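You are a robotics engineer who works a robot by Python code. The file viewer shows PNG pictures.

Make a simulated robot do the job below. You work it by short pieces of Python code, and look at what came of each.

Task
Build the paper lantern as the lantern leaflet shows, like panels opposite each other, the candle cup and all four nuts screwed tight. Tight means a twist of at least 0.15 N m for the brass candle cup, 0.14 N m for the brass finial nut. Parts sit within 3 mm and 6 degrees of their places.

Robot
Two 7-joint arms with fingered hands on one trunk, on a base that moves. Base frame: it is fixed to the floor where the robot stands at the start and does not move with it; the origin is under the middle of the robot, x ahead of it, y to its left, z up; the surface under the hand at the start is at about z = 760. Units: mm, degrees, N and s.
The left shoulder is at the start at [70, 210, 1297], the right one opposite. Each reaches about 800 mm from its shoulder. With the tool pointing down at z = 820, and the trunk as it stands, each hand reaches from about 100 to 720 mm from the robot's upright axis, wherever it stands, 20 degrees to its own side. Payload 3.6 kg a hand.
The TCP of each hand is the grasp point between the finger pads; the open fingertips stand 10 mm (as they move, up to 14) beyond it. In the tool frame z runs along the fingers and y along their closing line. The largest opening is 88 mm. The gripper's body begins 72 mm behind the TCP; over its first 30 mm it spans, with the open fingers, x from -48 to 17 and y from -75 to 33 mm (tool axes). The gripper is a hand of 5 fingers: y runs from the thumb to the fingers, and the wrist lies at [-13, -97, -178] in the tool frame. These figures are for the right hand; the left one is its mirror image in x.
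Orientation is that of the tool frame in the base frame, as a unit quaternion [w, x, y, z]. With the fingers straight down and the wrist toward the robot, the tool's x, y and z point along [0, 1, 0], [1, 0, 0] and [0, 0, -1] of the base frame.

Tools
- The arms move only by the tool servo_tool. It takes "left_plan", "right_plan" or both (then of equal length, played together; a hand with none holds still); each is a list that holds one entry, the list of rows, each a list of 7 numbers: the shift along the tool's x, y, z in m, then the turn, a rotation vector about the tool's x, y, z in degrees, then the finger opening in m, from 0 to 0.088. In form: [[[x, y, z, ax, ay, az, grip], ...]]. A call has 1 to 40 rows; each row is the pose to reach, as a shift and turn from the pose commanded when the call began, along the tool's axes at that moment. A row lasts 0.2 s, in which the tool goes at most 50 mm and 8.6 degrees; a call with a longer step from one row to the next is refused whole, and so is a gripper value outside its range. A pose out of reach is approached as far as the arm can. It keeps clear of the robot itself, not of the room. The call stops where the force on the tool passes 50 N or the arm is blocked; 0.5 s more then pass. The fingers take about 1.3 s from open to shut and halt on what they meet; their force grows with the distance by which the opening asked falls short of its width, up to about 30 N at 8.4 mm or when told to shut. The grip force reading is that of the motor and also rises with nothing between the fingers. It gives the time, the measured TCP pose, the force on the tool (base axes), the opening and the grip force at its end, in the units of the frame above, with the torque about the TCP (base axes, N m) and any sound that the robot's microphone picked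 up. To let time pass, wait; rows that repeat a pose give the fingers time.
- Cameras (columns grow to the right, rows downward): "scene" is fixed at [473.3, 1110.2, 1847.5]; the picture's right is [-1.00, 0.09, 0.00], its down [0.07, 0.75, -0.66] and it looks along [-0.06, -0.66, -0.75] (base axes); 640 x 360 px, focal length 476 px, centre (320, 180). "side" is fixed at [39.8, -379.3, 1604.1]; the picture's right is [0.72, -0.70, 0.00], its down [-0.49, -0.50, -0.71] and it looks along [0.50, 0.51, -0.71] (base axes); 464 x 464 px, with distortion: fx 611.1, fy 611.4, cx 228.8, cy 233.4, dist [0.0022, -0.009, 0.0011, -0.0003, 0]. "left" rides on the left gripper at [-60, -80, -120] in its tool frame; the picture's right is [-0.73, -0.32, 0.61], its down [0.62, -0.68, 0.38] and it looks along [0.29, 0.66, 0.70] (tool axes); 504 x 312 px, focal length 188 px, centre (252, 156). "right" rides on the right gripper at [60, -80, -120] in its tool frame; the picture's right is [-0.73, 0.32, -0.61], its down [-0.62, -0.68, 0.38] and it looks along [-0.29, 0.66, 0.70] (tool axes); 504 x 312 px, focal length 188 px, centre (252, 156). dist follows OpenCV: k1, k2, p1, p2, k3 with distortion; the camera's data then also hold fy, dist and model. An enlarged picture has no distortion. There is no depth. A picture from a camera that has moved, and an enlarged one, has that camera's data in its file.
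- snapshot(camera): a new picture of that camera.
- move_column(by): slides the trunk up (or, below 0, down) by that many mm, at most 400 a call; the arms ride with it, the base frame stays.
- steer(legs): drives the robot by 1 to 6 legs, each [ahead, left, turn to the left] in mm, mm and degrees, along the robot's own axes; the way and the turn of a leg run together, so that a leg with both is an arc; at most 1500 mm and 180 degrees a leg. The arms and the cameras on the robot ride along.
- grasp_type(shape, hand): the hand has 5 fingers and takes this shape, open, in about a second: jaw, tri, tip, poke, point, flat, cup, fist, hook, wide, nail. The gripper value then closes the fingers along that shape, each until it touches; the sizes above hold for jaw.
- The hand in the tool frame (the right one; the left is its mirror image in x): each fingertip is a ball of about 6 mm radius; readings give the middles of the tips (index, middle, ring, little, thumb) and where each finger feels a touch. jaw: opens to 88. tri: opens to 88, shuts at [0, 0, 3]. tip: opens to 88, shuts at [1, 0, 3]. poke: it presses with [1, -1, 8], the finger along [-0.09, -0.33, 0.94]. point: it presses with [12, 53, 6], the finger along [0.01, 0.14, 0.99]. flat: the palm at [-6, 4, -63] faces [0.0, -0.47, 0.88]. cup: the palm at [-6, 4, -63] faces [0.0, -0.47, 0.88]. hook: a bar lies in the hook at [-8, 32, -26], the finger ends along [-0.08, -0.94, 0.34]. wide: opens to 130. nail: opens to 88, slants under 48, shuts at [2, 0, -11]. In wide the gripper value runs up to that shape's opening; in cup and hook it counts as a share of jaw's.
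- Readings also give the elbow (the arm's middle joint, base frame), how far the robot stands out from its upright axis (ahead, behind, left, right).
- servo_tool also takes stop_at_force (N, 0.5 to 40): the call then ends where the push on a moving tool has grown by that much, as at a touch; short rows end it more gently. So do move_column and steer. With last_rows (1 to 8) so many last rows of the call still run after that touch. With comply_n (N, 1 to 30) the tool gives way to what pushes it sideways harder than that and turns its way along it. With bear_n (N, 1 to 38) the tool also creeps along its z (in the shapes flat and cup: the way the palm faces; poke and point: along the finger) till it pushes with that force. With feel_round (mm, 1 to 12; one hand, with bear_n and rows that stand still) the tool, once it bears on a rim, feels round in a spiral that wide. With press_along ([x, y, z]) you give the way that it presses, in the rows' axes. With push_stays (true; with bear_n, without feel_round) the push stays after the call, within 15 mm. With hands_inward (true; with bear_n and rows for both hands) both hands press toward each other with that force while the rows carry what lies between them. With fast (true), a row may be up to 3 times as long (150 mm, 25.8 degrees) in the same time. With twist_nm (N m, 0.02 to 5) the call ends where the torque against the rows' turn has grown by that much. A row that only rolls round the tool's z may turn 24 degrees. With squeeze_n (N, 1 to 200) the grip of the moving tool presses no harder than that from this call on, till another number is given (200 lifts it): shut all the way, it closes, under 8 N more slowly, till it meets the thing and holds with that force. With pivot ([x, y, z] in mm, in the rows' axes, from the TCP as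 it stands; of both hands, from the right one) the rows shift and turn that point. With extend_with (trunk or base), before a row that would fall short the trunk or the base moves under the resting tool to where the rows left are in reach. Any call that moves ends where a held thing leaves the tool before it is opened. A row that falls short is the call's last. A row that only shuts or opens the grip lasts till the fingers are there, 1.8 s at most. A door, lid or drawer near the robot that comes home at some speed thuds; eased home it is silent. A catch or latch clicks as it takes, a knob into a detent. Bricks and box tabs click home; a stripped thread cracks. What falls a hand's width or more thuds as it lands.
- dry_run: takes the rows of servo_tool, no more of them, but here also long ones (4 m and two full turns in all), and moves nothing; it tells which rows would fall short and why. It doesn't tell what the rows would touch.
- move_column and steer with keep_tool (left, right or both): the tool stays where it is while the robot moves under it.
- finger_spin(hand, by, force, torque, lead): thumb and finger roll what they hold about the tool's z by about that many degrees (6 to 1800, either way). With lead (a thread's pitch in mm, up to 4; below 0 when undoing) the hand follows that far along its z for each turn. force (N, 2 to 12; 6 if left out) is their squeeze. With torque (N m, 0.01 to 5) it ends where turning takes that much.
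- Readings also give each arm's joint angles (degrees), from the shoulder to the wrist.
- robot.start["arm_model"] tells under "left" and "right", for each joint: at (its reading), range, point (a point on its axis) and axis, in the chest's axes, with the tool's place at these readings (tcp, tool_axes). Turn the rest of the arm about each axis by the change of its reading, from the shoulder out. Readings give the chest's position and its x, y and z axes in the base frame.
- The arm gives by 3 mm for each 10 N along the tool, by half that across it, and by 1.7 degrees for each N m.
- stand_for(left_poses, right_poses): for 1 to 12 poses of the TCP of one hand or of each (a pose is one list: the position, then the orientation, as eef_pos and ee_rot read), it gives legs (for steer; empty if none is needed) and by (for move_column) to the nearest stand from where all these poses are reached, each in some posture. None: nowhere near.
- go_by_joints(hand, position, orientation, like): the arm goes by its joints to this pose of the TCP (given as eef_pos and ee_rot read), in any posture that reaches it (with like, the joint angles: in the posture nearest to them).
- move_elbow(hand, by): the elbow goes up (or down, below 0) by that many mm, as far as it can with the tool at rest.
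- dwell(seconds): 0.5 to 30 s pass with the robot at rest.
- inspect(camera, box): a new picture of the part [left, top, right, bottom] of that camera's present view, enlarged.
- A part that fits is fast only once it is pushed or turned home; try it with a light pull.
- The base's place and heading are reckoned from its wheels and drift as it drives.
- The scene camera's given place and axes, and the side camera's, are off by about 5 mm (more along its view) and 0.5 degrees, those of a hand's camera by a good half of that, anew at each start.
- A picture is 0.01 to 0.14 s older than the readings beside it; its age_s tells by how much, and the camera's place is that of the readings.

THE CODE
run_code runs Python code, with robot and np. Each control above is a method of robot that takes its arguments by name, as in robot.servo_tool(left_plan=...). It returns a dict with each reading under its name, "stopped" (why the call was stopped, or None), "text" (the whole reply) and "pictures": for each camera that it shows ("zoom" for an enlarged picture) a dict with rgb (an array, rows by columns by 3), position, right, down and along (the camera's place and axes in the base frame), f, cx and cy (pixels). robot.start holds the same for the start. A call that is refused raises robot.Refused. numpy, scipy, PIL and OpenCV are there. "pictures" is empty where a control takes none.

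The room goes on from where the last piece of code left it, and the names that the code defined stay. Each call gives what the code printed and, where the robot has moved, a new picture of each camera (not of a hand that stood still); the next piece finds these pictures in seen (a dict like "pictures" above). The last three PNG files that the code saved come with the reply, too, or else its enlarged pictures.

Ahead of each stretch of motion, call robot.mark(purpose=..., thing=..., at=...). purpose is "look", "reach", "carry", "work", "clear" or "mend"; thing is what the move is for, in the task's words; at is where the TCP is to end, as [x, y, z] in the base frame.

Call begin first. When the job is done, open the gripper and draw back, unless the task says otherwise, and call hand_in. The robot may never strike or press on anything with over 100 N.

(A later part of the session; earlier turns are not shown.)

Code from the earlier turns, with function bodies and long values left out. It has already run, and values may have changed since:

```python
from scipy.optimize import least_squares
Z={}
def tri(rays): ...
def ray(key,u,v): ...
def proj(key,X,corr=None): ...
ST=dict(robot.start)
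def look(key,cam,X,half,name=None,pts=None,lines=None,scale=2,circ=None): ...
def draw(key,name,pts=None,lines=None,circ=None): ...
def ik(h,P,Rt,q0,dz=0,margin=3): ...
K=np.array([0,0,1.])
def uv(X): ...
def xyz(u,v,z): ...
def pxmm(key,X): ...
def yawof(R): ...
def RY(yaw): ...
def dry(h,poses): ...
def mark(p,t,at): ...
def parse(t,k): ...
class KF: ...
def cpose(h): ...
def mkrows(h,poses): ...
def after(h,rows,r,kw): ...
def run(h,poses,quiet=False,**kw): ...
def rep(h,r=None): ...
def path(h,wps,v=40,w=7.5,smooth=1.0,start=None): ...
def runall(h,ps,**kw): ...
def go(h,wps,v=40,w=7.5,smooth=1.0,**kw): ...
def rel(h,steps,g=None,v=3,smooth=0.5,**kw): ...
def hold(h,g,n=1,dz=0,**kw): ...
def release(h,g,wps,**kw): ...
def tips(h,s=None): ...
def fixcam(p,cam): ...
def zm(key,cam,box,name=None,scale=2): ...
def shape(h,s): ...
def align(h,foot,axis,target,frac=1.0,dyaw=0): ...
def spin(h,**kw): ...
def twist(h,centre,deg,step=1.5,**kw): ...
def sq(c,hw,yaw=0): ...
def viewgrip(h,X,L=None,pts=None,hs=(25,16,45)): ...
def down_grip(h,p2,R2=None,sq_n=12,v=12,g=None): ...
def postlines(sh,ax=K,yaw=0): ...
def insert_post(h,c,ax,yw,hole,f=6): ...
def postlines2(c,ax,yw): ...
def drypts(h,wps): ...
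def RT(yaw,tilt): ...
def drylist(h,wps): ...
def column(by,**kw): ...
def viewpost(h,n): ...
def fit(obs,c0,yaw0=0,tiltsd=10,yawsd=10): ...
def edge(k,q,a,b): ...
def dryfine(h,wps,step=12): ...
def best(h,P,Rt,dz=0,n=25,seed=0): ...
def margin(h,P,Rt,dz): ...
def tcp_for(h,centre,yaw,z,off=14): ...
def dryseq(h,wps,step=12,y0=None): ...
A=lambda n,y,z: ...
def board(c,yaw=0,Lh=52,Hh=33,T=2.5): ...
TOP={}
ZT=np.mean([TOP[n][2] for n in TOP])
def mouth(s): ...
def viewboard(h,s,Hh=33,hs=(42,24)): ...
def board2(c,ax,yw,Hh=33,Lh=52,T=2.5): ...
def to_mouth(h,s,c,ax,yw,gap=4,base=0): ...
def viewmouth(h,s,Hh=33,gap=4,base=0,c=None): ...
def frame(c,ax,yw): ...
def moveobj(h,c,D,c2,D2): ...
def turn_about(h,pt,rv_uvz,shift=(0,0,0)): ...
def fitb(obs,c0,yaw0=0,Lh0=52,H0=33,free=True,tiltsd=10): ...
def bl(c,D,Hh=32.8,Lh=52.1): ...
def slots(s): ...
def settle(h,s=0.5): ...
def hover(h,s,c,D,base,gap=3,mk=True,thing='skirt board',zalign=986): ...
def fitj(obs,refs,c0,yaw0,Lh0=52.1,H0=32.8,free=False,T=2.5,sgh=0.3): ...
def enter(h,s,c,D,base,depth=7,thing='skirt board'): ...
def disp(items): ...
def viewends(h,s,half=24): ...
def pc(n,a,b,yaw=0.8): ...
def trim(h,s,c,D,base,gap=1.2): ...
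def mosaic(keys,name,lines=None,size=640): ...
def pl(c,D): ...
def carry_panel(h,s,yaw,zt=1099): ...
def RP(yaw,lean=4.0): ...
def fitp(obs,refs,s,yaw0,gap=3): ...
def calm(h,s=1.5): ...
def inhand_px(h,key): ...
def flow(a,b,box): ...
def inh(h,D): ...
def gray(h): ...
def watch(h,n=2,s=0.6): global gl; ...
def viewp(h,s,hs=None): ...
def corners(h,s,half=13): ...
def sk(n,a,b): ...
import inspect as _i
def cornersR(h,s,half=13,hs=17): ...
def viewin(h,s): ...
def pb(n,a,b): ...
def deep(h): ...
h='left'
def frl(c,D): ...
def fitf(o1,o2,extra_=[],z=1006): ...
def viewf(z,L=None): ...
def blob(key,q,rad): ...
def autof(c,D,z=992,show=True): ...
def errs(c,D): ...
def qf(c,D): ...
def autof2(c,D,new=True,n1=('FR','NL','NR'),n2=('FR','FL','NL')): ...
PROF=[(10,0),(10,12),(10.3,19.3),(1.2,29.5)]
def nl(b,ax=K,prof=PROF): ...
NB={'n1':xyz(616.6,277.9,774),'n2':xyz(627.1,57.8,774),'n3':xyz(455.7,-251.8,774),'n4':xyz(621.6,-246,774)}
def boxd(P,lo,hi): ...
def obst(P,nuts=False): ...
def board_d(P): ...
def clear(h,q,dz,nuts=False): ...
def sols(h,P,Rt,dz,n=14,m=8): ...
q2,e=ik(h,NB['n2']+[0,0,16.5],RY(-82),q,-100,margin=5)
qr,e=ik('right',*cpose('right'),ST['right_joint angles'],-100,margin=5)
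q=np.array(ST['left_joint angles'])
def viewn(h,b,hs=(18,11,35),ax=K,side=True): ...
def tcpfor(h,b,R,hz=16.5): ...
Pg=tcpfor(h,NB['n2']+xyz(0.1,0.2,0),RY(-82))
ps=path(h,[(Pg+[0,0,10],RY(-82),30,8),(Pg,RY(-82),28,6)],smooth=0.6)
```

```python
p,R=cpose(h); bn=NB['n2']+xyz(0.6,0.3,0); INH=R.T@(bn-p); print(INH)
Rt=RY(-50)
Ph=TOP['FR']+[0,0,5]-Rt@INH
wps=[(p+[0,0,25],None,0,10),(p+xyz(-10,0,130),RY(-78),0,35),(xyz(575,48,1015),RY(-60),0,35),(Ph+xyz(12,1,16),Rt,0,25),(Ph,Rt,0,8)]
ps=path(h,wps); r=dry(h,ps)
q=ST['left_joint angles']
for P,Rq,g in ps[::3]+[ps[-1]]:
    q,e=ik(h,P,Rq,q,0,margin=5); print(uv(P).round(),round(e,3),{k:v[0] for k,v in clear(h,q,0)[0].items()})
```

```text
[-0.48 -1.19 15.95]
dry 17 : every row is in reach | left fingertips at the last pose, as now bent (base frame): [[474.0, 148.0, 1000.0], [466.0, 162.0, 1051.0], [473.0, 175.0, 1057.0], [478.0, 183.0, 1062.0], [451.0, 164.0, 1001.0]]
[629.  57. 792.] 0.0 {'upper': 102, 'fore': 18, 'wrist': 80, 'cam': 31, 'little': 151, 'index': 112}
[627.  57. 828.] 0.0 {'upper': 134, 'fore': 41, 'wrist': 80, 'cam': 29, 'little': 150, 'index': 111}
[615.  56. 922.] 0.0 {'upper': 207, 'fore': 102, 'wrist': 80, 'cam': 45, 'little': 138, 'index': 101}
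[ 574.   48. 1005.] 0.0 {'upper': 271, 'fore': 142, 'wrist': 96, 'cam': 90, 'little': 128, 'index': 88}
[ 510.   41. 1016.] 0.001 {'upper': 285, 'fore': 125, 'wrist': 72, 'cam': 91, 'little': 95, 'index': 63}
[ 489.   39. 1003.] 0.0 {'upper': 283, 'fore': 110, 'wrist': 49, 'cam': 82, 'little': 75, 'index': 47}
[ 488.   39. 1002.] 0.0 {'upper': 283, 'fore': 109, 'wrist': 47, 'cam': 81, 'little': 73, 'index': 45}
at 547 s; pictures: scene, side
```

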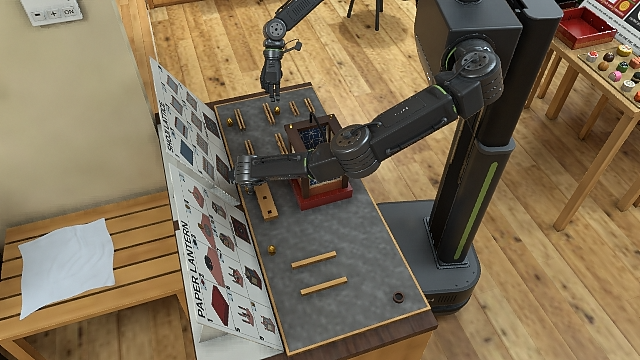

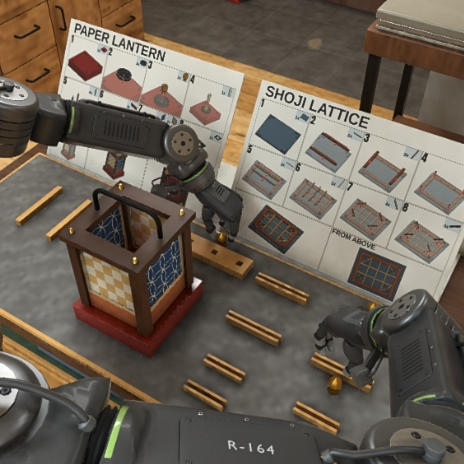

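```python
mark('carry','brass finial nut',Ph)
r=run(h,ps)
def viewnut(h,n,b=None,ax=K,side=True,ov=True,hs=(19,9,26)):
    X=TOP[n]+[0,0,12]; L=nl(b,ax) if (b is not None and ov) else None
    if side: look('f1','side',X,hs[0],'a.png',lines=L,pts=[TOP[n]])
    look('f2','scene',X,hs[1],'b.png',lines=L,pts=[TOP[n]]); look('f3',h,X,hs[2],'c.png',lines=L,pts=[TOP[n]])
p,R=cpose(h); b=p+R@INH
viewnut(h,'FR',b)
```

```text
left t=551.1 uvz=[ 487.36   38.66 1004.3 ] cmd=[ 487.95   38.72 1002.85] yaw=-50.0 zax=[-0.03  0.13] w=15.5 gf=6.4 F=[ 0.03 -0.32  0.1 ] M=[-0.017, 0.015, 0.0] q=[112.2, 39.2, -122.1, 119.8, 62.4, -41.5, 59.2] chz=1213.6
    left joints allow a turn about the tool's z of: [20.0, -130.0] | ['left_touch: [[-0.2, 8.9, 3.3], -, -, -, [-0.3, -10.3, 1.1]]']
at 551 s; pictures: scene, left, side, a.png, b.png, c.png
```

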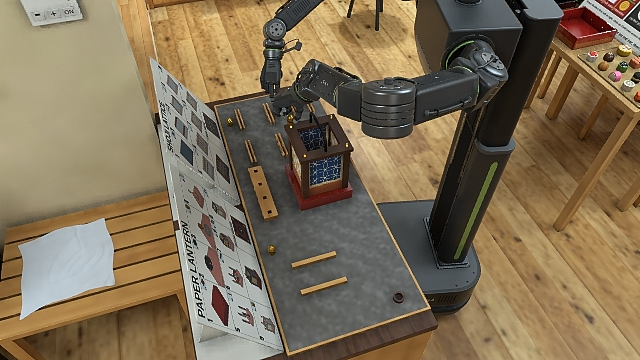

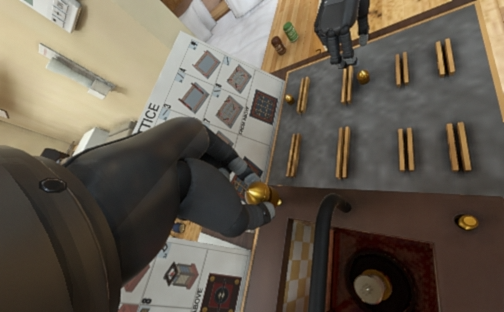

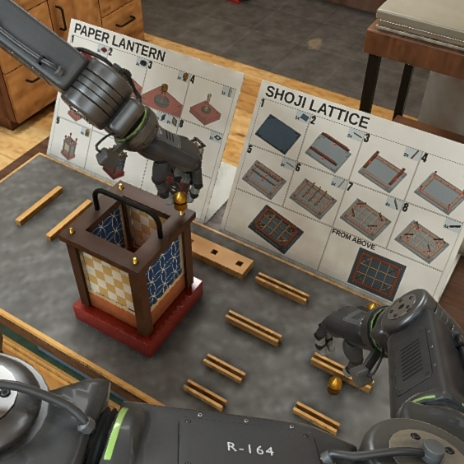

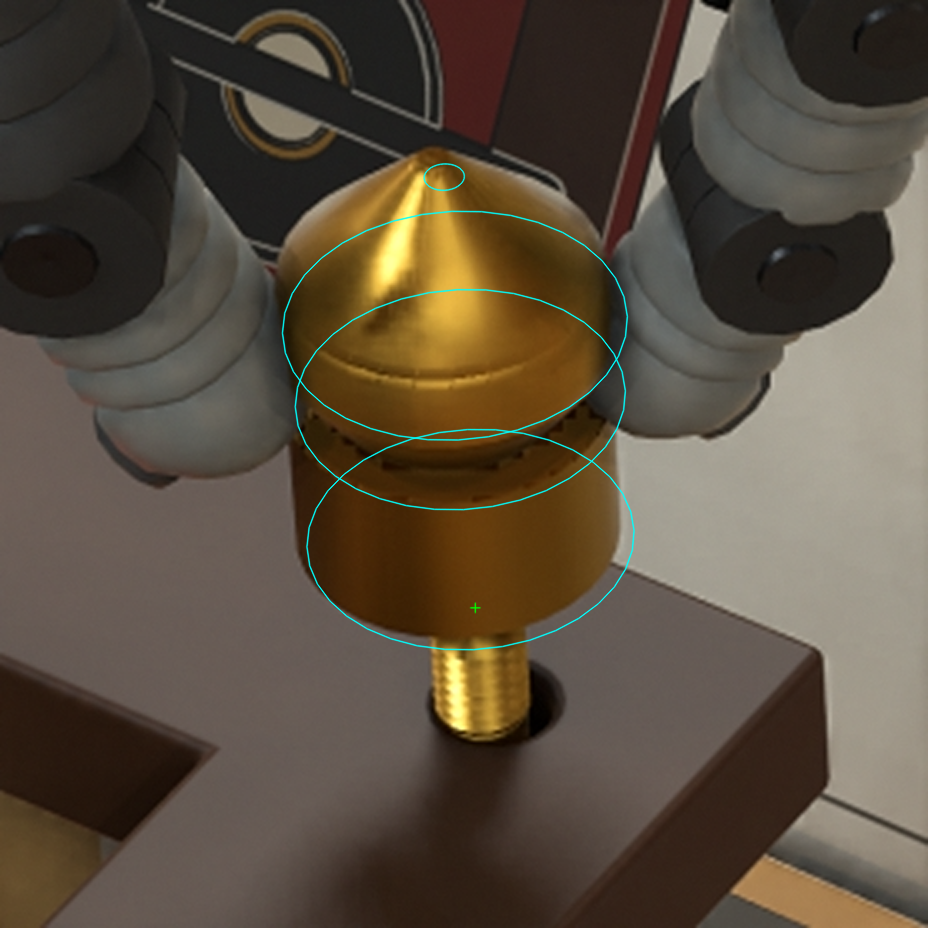

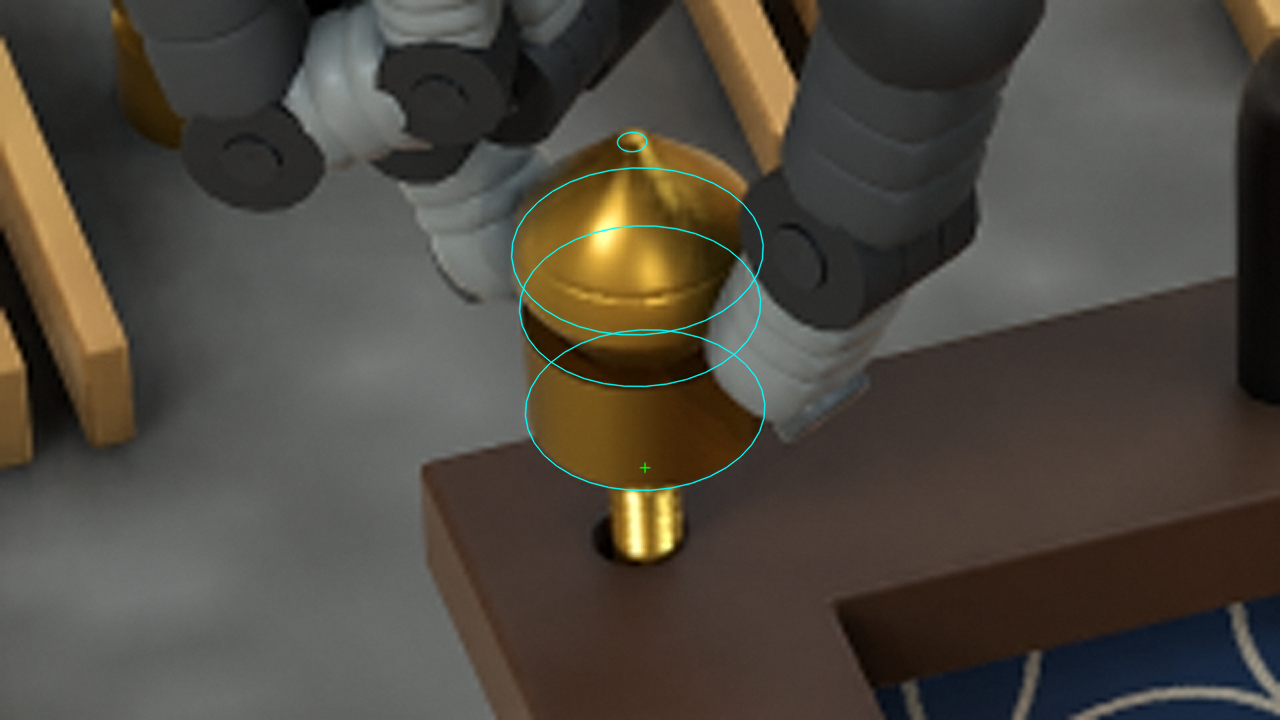

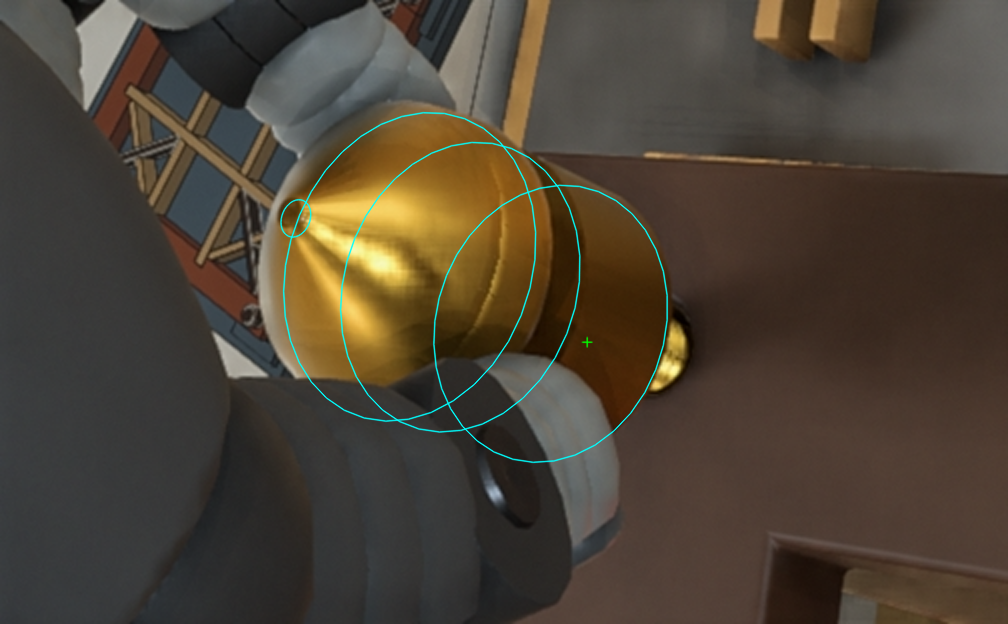

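```python
def nutfit(obs,b0,w_hand=0.7):
    "obs: (key,(u,v),kind) kind: 'tip','rim','side','top'(upper rim of the cylinder),'bulb'"
    def res(x,det=False):
        ax=xyz(np.tan(np.radians(x[3])),np.tan(np.radians(x[4])),1); ax/=np.linalg.norm(ax); b=x[:3]; out=[];dd=[]
        for k,q,kind in obs:
            o,d=ray(k,*q); sg=0.2 if Z[k]['cam'] in('side','scene') else w_hand
            if kind=='tip': e=(proj(k,b+ax*29.3)[0]-q)*pxmm(k,b)
            elif kind=='side':
                n=np.cross(d,ax); n/=np.linalg.norm(n); e=np.array([abs((b-o)@n)-10.0])
            else:
                z,rr={'rim':(0,9.9),'top':(11.8,10.0)}[kind]; cc=b+ax*z; X=o+d*((cc-o)@ax)/(d@ax); e=np.array([(np.linalg.norm(X-cc)-rr)*0.8])
            out+=list(e/sg); dd.append(np.linalg.norm(e))
        return dd if det else np.r_[out,x[3:5]/10,(x[:3]-b0)/5]
    s=least_squares(res,np.r_[b0,0,0]); x=s.x; ax=xyz(np.tan(np.radians(x[3])),np.tan(np.radians(x[4])),1); ax/=np.linalg.norm(ax)
    print('nut',uv(x[:3]),'lean',x[3:5],'sd',np.sqrt(np.diag(np.linalg.inv(s.jac.T@s.jac))),'res',np.round(res(x,True),1)); return x[:3],ax
b,ax=nutfit([('f1',(432,160),'tip'),('f1',(291,470),'side'),('f1',(620,470),'side'),('f1',(400,634),'rim'),('f1',(540,623),'rim'),('f1',(330,595),'rim'),('f1',(600,578),'rim'),
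 ('f2',(636,139),'tip'),('f2',(524,350),'side'),('f2',(600,485),'rim'),('f2',(700,481),'rim'),('f2',(545,450),'rim'),('f2',(755,438),'rim'),('f3',(293,212),'tip')],b)
print(uv(b-TOP['FR']))
```

```text
nut [486.77  40.03 987.57] lean [-0.06  0.07] sd [0.13 0.17 0.1  0.48 0.53] res [0.3 0.  0.1 0.2 0.2 0.1 0.  0.2 0.  0.2 0.1 0.1 0.1 1.1]
[-0.38  0.38  6.82]
at 551 s; pictures: none, as the robot has not moved
```

```python
p,R=cpose(h); d=TOP['FR']-b; d[2]=0; g0=b[2]-ZT
mark('carry','brass finial nut',p+d-[0,0,g0+5])
r=go(h,[(p+d-[0,0,g0-2],None,0,2.5),(p+d-[0,0,g0+7.5],None,0,1.2)],smooth=0.4,stop_at_force=2.5)
b2=b+(cpose(h)[0]-p); print(uv(b2-TOP['FR']))
viewnut(h,'FR',b2)
```

```text
left t=553.8 uvz=[488.4   37.06 991.7 ] cmd=[488.4   37.09 991.61] yaw=-50.0 zax=[0.03 0.21] w=15.4 gf=6.2 F=[-0.02 -0.51 -1.2 ] M=[0.002, 0.01, 0.0] q=[110.1, 38.9, -122.0, 119.3, 59.9, -41.3, 60.3] chz=1213.6
    left joints allow a turn about the tool's z of: [20.0, -140.0] | stopped in row 11 (left hand): the force on the tool changed by as much as was asked; the commanded pose now lies on the row's line, as far along as the tool got | ['left_touch: [[-0.2, 8.2, 3.0], -, -, -, [0.1, -11.5, 1.4]]']
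[ 0.07 -1.25 -4.43]
at 554 s; pictures: scene, left, side, a.png, b.png, c.png
```

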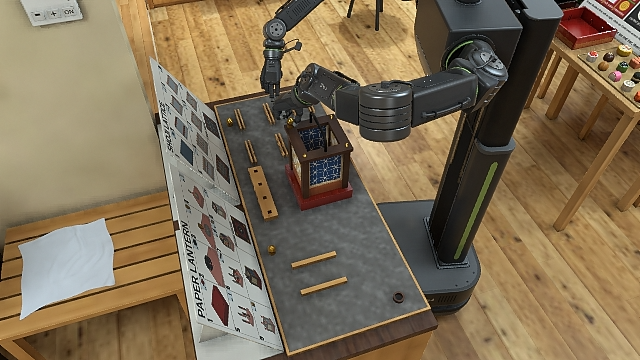

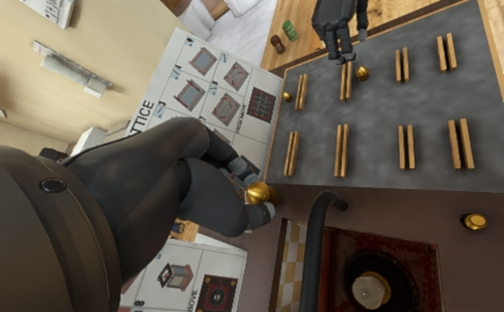

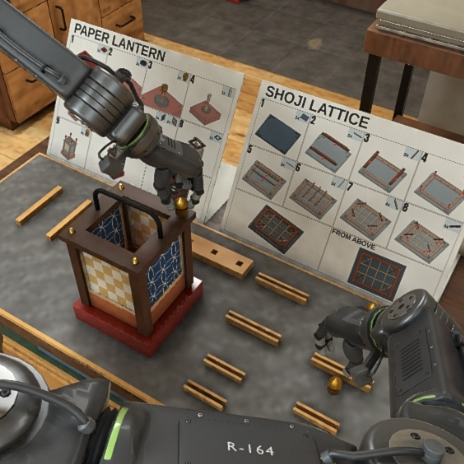

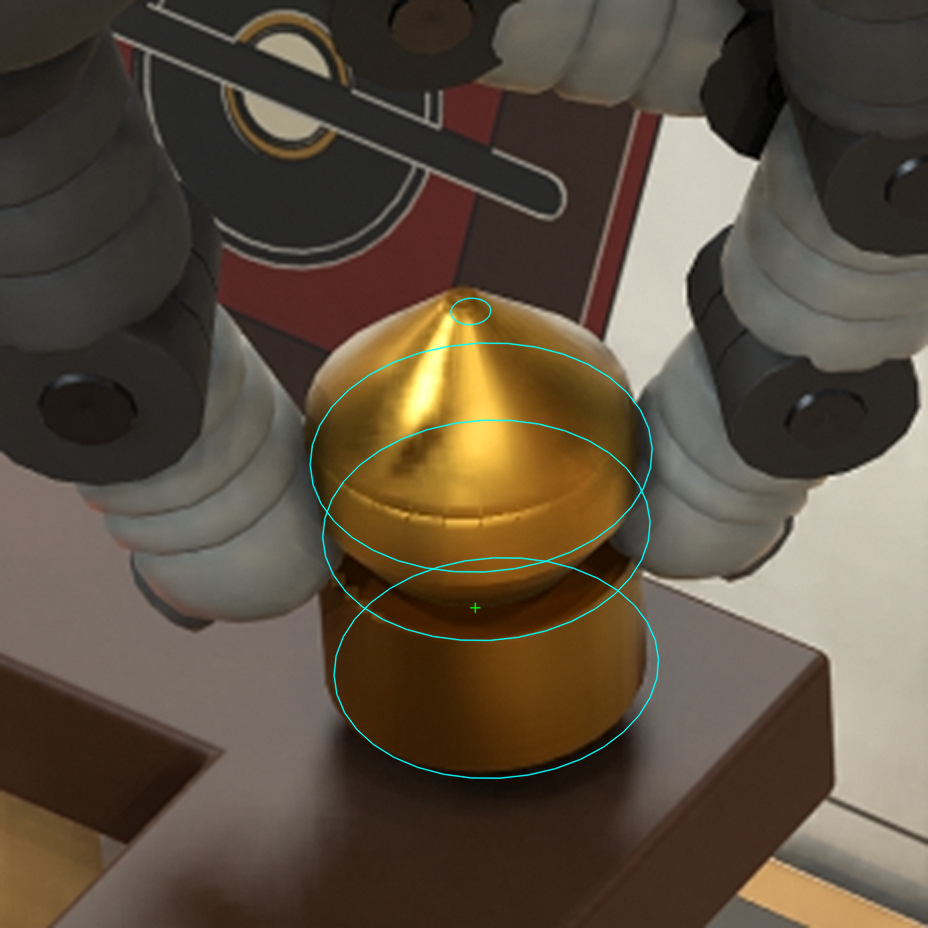

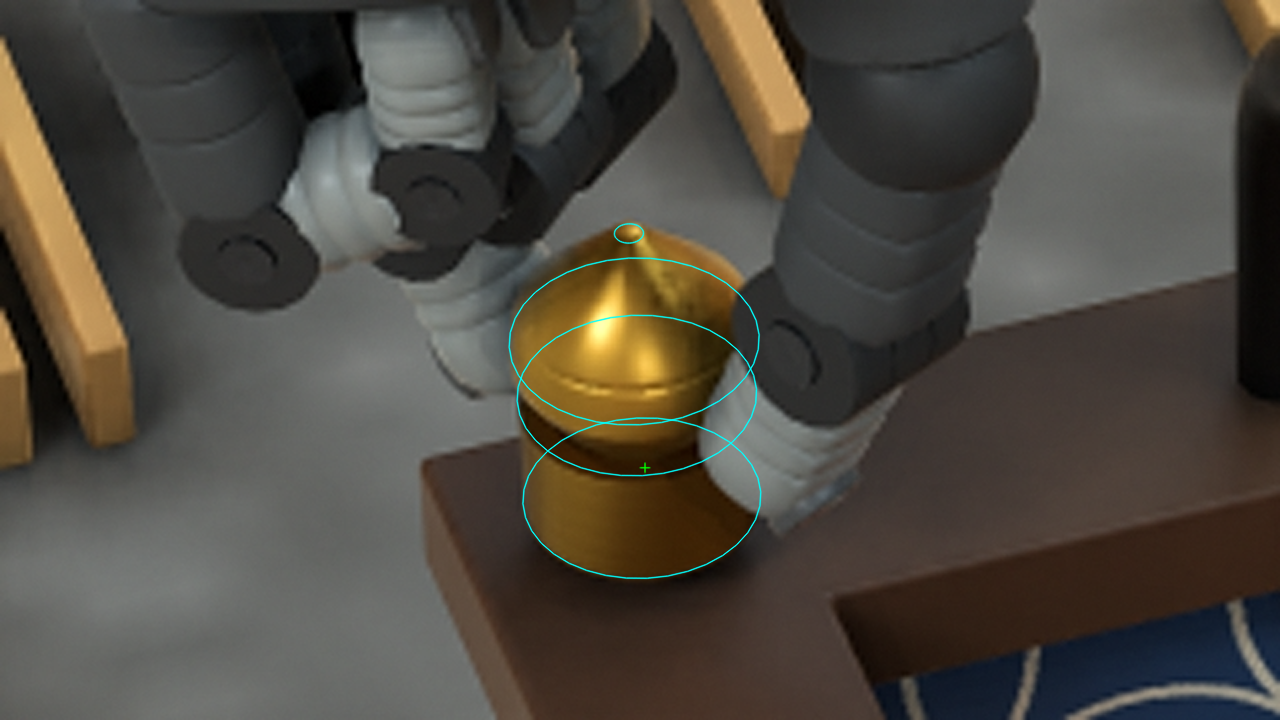

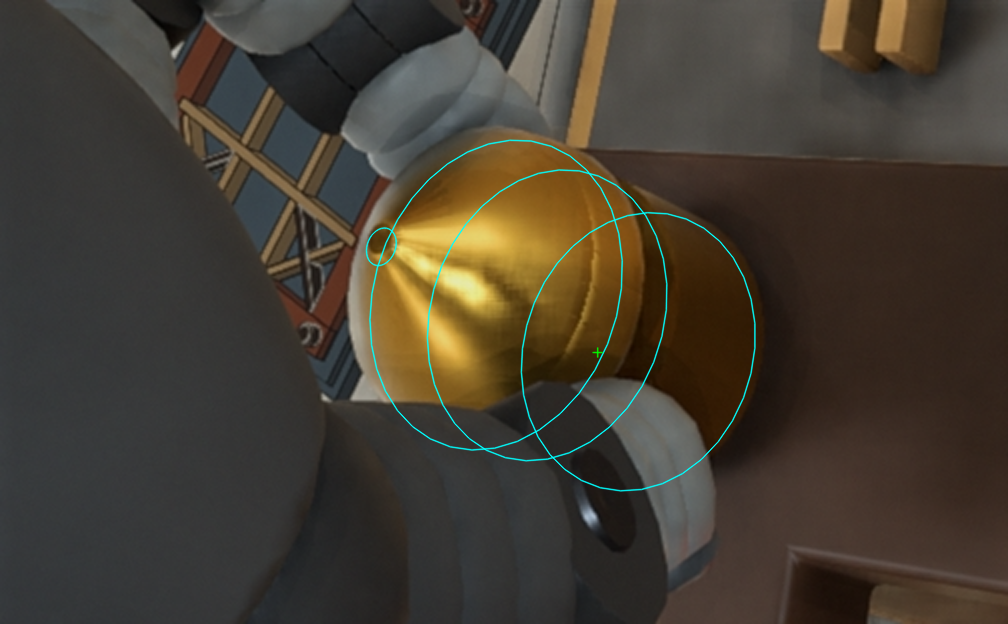

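```python
b,ax=nutfit([('f1',(462,299),'tip'),('f1',(321,610),'side'),('f1',(646,600),'side'),('f1',(480,773),'rim'),('f1',(360,735),'rim'),('f1',(620,722),'rim'),
 ('f2',(632,232),'tip'),('f2',(520,440),'side'),('f2',(640,578),'rim'),('f2',(545,543),'rim'),('f2',(740,540),'rim')],b2)
print(uv(b-TOP['FR']))
mark('work','brass finial nut',cpose(h)[0]-[0,0,2])
r=spin(h,by=720,force=6,lead=1.0); print(r['text'][:900])
viewnut(h,'FR',b)
```

```text
nut [487.04  38.79 976.75] lean [0.31 0.4 ] sd [0.14 0.18 0.11 0.51 0.56] res [0.2 0.  0.1 0.2 0.1 0.1 0.2 0.2 0.1 0.1 0.1]
[-0.11 -0.86 -4.  ]
left t=599.5 uvz=[489.44  39.99 990.4 ] cmd=[489.39  39.85 990.46] yaw=-50.1 zax=[0.03 0.35] w=25.2 gf=0.0 F=[-0.17  0.15  0.1 ] M=[-0.015, -0.017, -0.03] q=[109.8, 39.0, -122.0, 119.4, 59.4, -41.4, 60.6] chz=1213.6
    fingers rolled: 723.0 | strokes: 23 | []
time_s: 599.5
left_eef_pos: [465.5, 156.4, 990.4]
left_ee_rot: [-0.003, 0.892, 0.453, 0.001]
left_wrist_force: [-0.2, 0.1, 0.1]
left_moment: [-0.01, -0.02, -0.03]
left_width: 25.2
left_gripper_force: 0.0
left_shape: tip
left_fingertips: [[0.3, 16.0, 2.3], [6.7, -2.1, -43.1], [20.3, -5.8, -47.9], [30.9, -6.0, -54.5], [-0.1, -20.8, 1.3]]
left_joint angles: [109.8, 39.0, -122.0, 119.4, 59.4, -41.4, 60.6]
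left_elbow: [293.2, 471.9, 1281.9]
right_eef_pos: [502.5, -133.8, 853.1]
right_ee_rot: [-0.002, 0.097, 0.995, 0.003]
right_wrist_force: [0.7, 0.5, -0.7]
right_moment: [-0.01, 0.02, -0.01]
right_width: 28.7
right_gripper_force: 0.1
right_shape: tri
right_fingertips: [[8.1, 21.6, 4.3], [-6.7, 21.6, 3.1], [-20.5, -5.4, -47.5], [-29.1, -7.2, -52.5], [-0.1, -22.3, 3.2]]
right_joint angles: [75.6, 51.7, -102.2, 81.2, 123.1, -45.3, -70.2]
right_elbow: [253.8, -347.0, 1154.8]
trunk travel left (dow
at 600 s; pictures: scene, left, side, a.png, b.png, c.png
```

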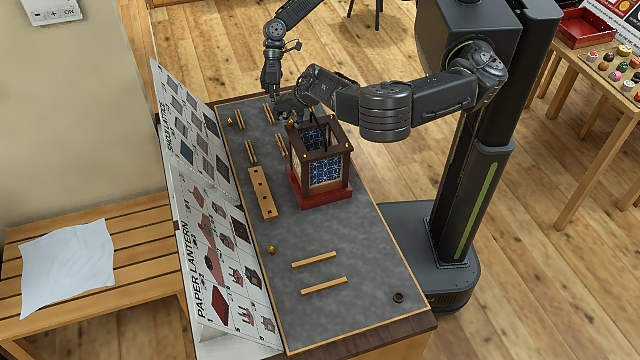

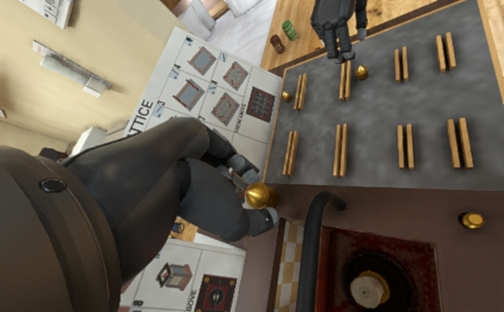

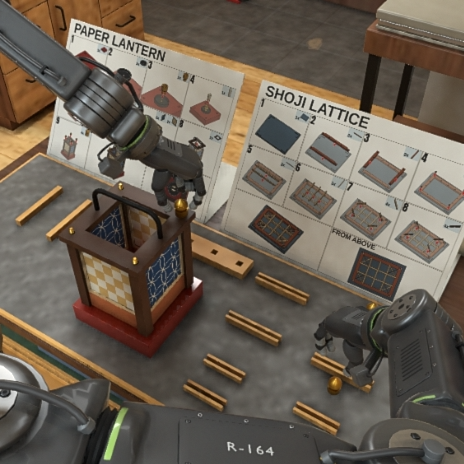

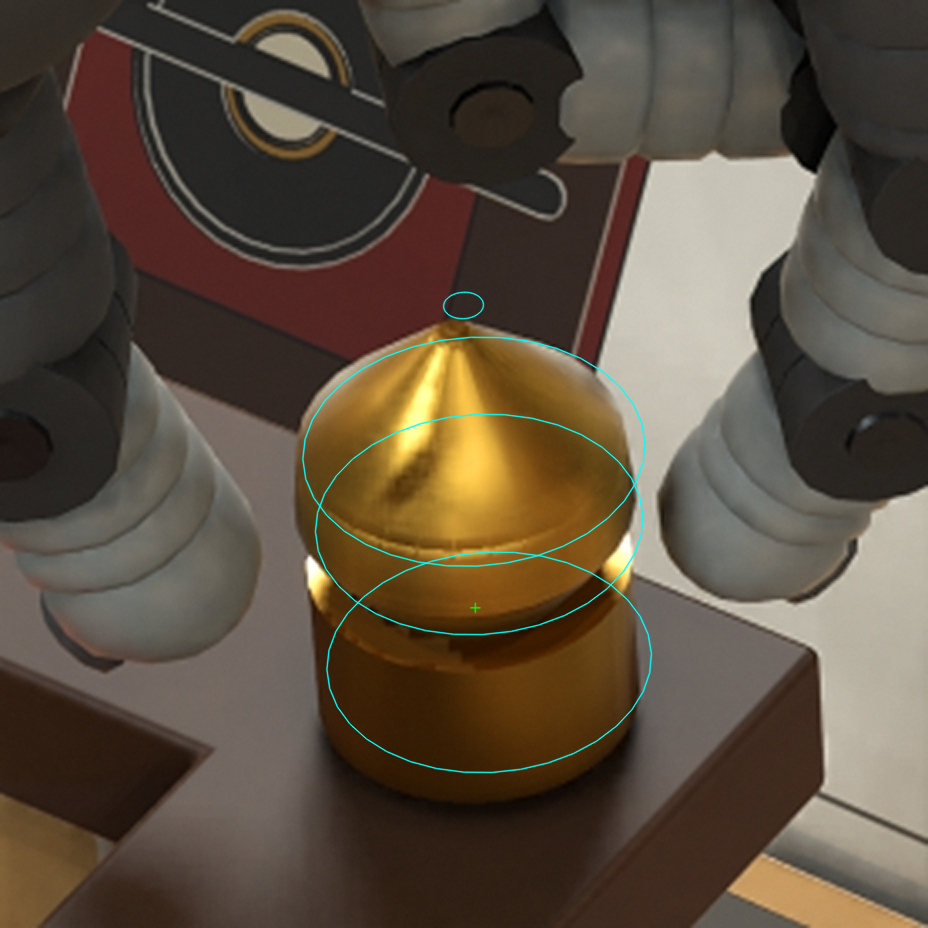

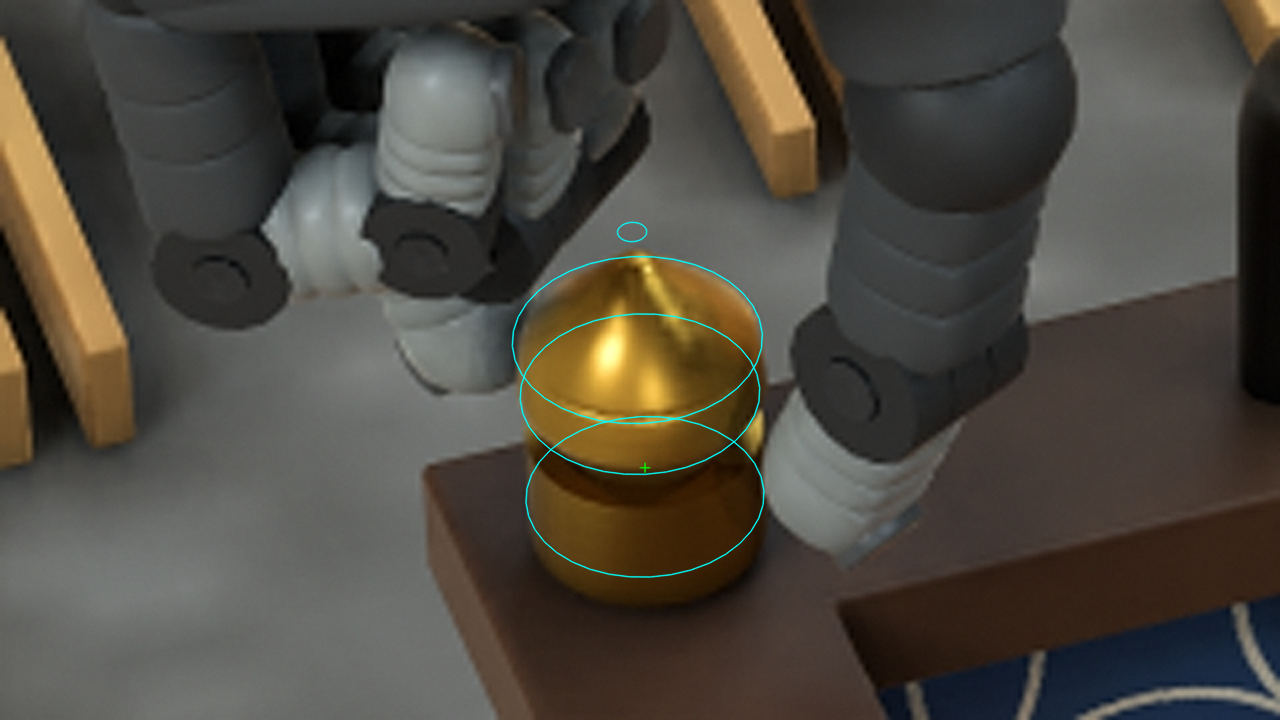

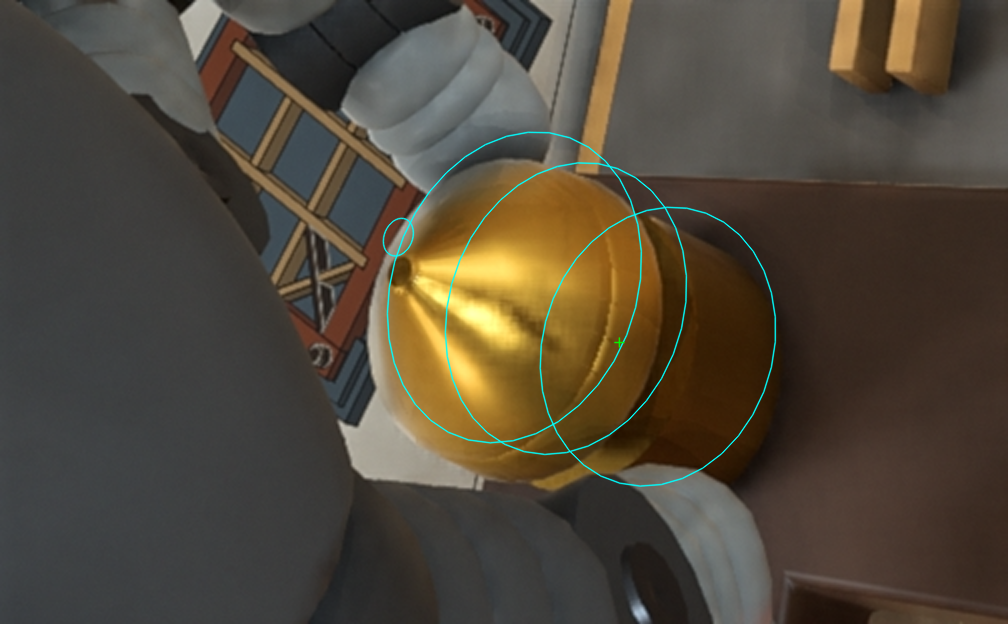

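```python
b,ax=nutfit([('f1',(453,329),'tip'),('f1',(313,640),'side'),('f1',(637,630),'side'),('f1',(480,803),'rim'),('f1',(345,760),'rim'),('f1',(615,750),'rim'),
 ('f2',(638,259),'tip'),('f2',(527,470),'side'),('f2',(645,606),'rim'),('f2',(548,568),'rim'),('f2',(745,565),'rim')],b)
print(uv(b-TOP['FR']))
# frame top height from its corner
X,e=tri([ray('f1',815,648),ray('f2',423,467)]); print('frame corner',uv(X),e)
```

```text
nut [486.79  39.37 974.15] lean [0.32 0.46] sd [0.14 0.18 0.11 0.5  0.56] res [0.3 0.1 0.2 0.2 0.2 0.1 0.3 0.1 0.2 0.1 0.3]
[-0.36 -0.28 -6.6 ]
frame corner [502.55  25.04 972.54] [0.17, 0.17]
at 600 s; pictures: none, as the robot has not moved
```

```python
r=spin(h,by=540,force=6,lead=1.0)
viewnut(h,'FR',b)
```

```text
(pose differs from commanded) [ 0.01 -4.17 -1.66] [ 0.01 -0.   -0.  ]
left t=635.9 uvz=[489.4   35.68 988.8 ] cmd=[489.4   35.74 988.83] yaw=-50.1 zax=[0.03 0.36] w=25.8 gf=0.0 F=[ 0.19 -0.05  0.  ] M=[0.034, 0.012, 0.02] q=[109.5, 38.8, -122.0, 119.2, 59.2, -41.3, 60.7] chz=1213.6
    fingers rolled: 539.0 | strokes: 17 | []
at 636 s; pictures: scene, side, a.png, b.png, c.png
```

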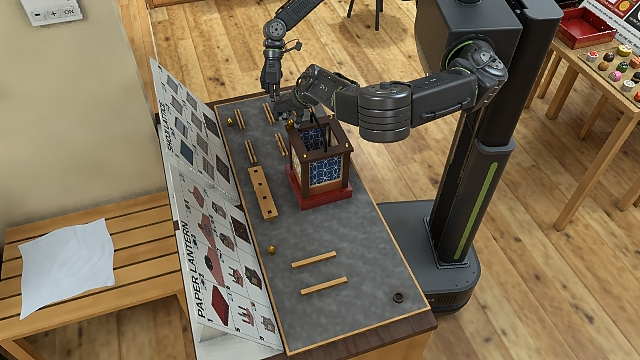

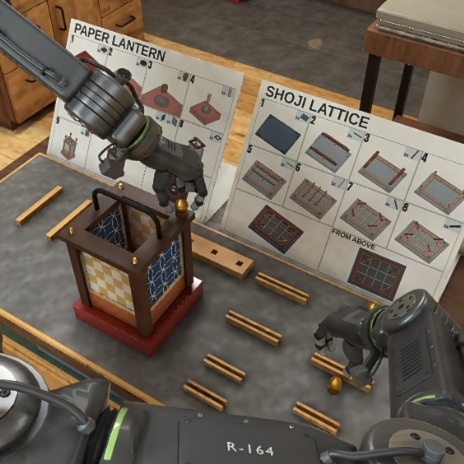

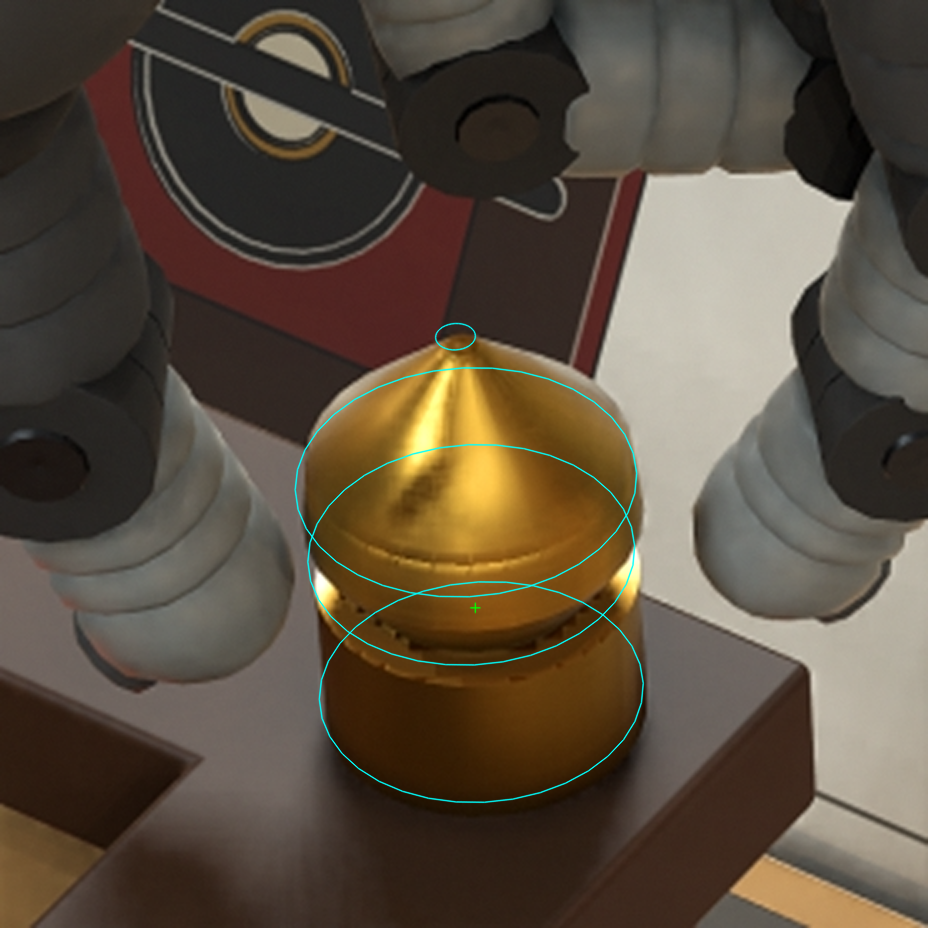

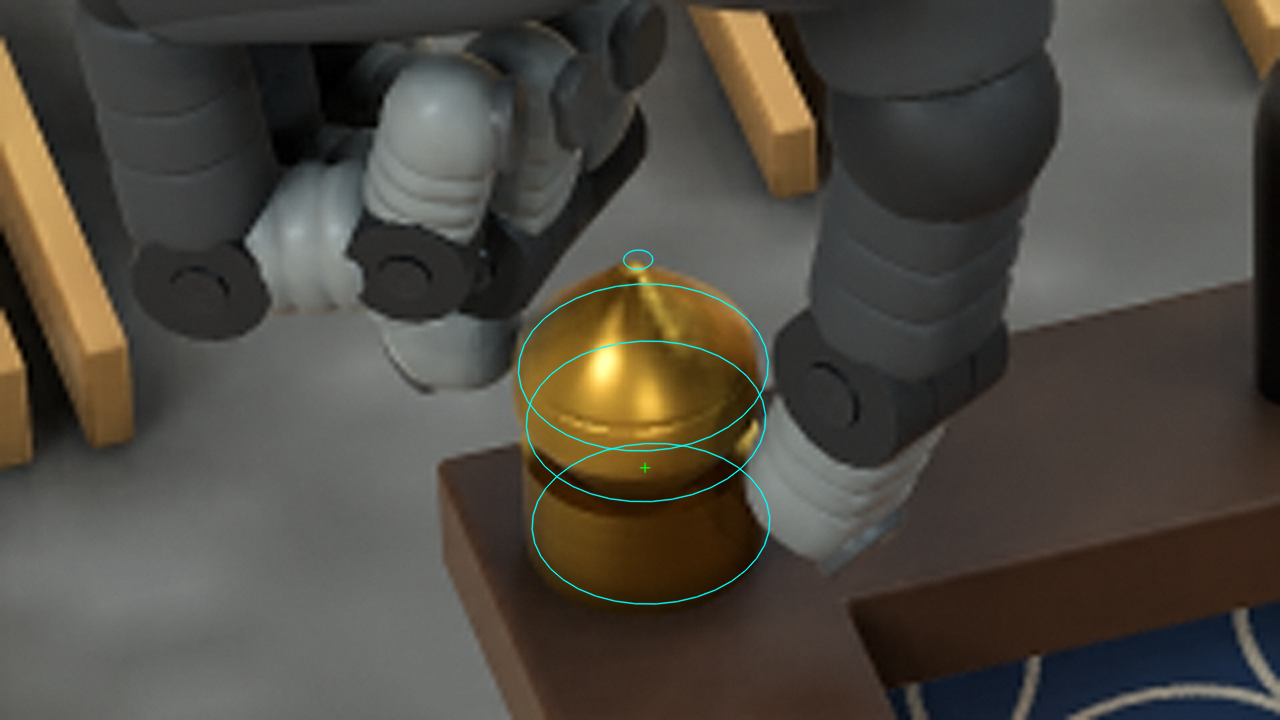

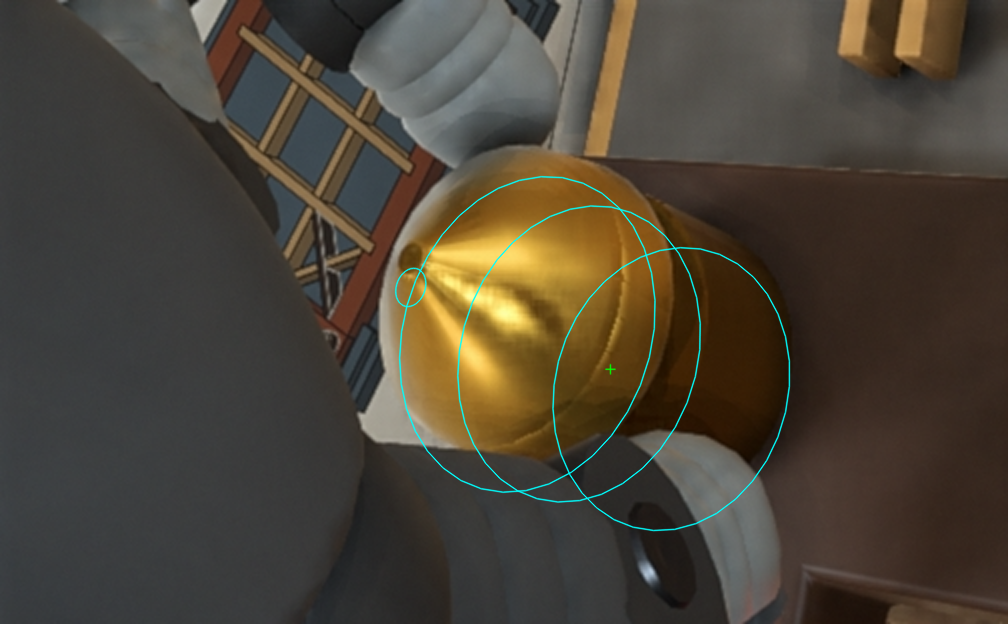

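```python
b,ax=nutfit([('f1',(460,347),'tip'),('f1',(320,650),'side'),('f1',(644,640),'side'),('f1',(490,818),'rim'),
 ('f2',(634,269),'tip'),('f2',(523,480),'side'),('f2',(640,617),'rim')],b)
print(uv(b-TOP['FR']))
X,e=tri([ray('f1',806,663),ray('f2',439,467)]); print('frame corner',uv(X),e)
cs=[(t,6) for t in tips(h)[[0,4]]]
draw('f1','a.png',circ=cs,lines=nl(b)); draw('f2','b.png',circ=cs,lines=nl(b)); draw('f3','c.png',circ=cs,lines=nl(b))
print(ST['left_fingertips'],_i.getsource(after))
```

```text
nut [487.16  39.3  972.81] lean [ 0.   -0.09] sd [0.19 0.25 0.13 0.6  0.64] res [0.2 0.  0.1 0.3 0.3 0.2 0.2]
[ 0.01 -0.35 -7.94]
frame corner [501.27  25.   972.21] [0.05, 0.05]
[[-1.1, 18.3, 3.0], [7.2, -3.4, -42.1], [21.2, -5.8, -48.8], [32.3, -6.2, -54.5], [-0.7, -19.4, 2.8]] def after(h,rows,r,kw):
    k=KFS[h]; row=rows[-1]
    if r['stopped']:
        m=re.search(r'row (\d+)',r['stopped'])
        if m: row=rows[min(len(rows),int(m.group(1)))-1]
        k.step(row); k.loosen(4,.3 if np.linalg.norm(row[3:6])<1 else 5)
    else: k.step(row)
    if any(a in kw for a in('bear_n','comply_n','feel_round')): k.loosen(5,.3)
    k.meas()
at 636 s; pictures: a.png, b.png, c.png
```

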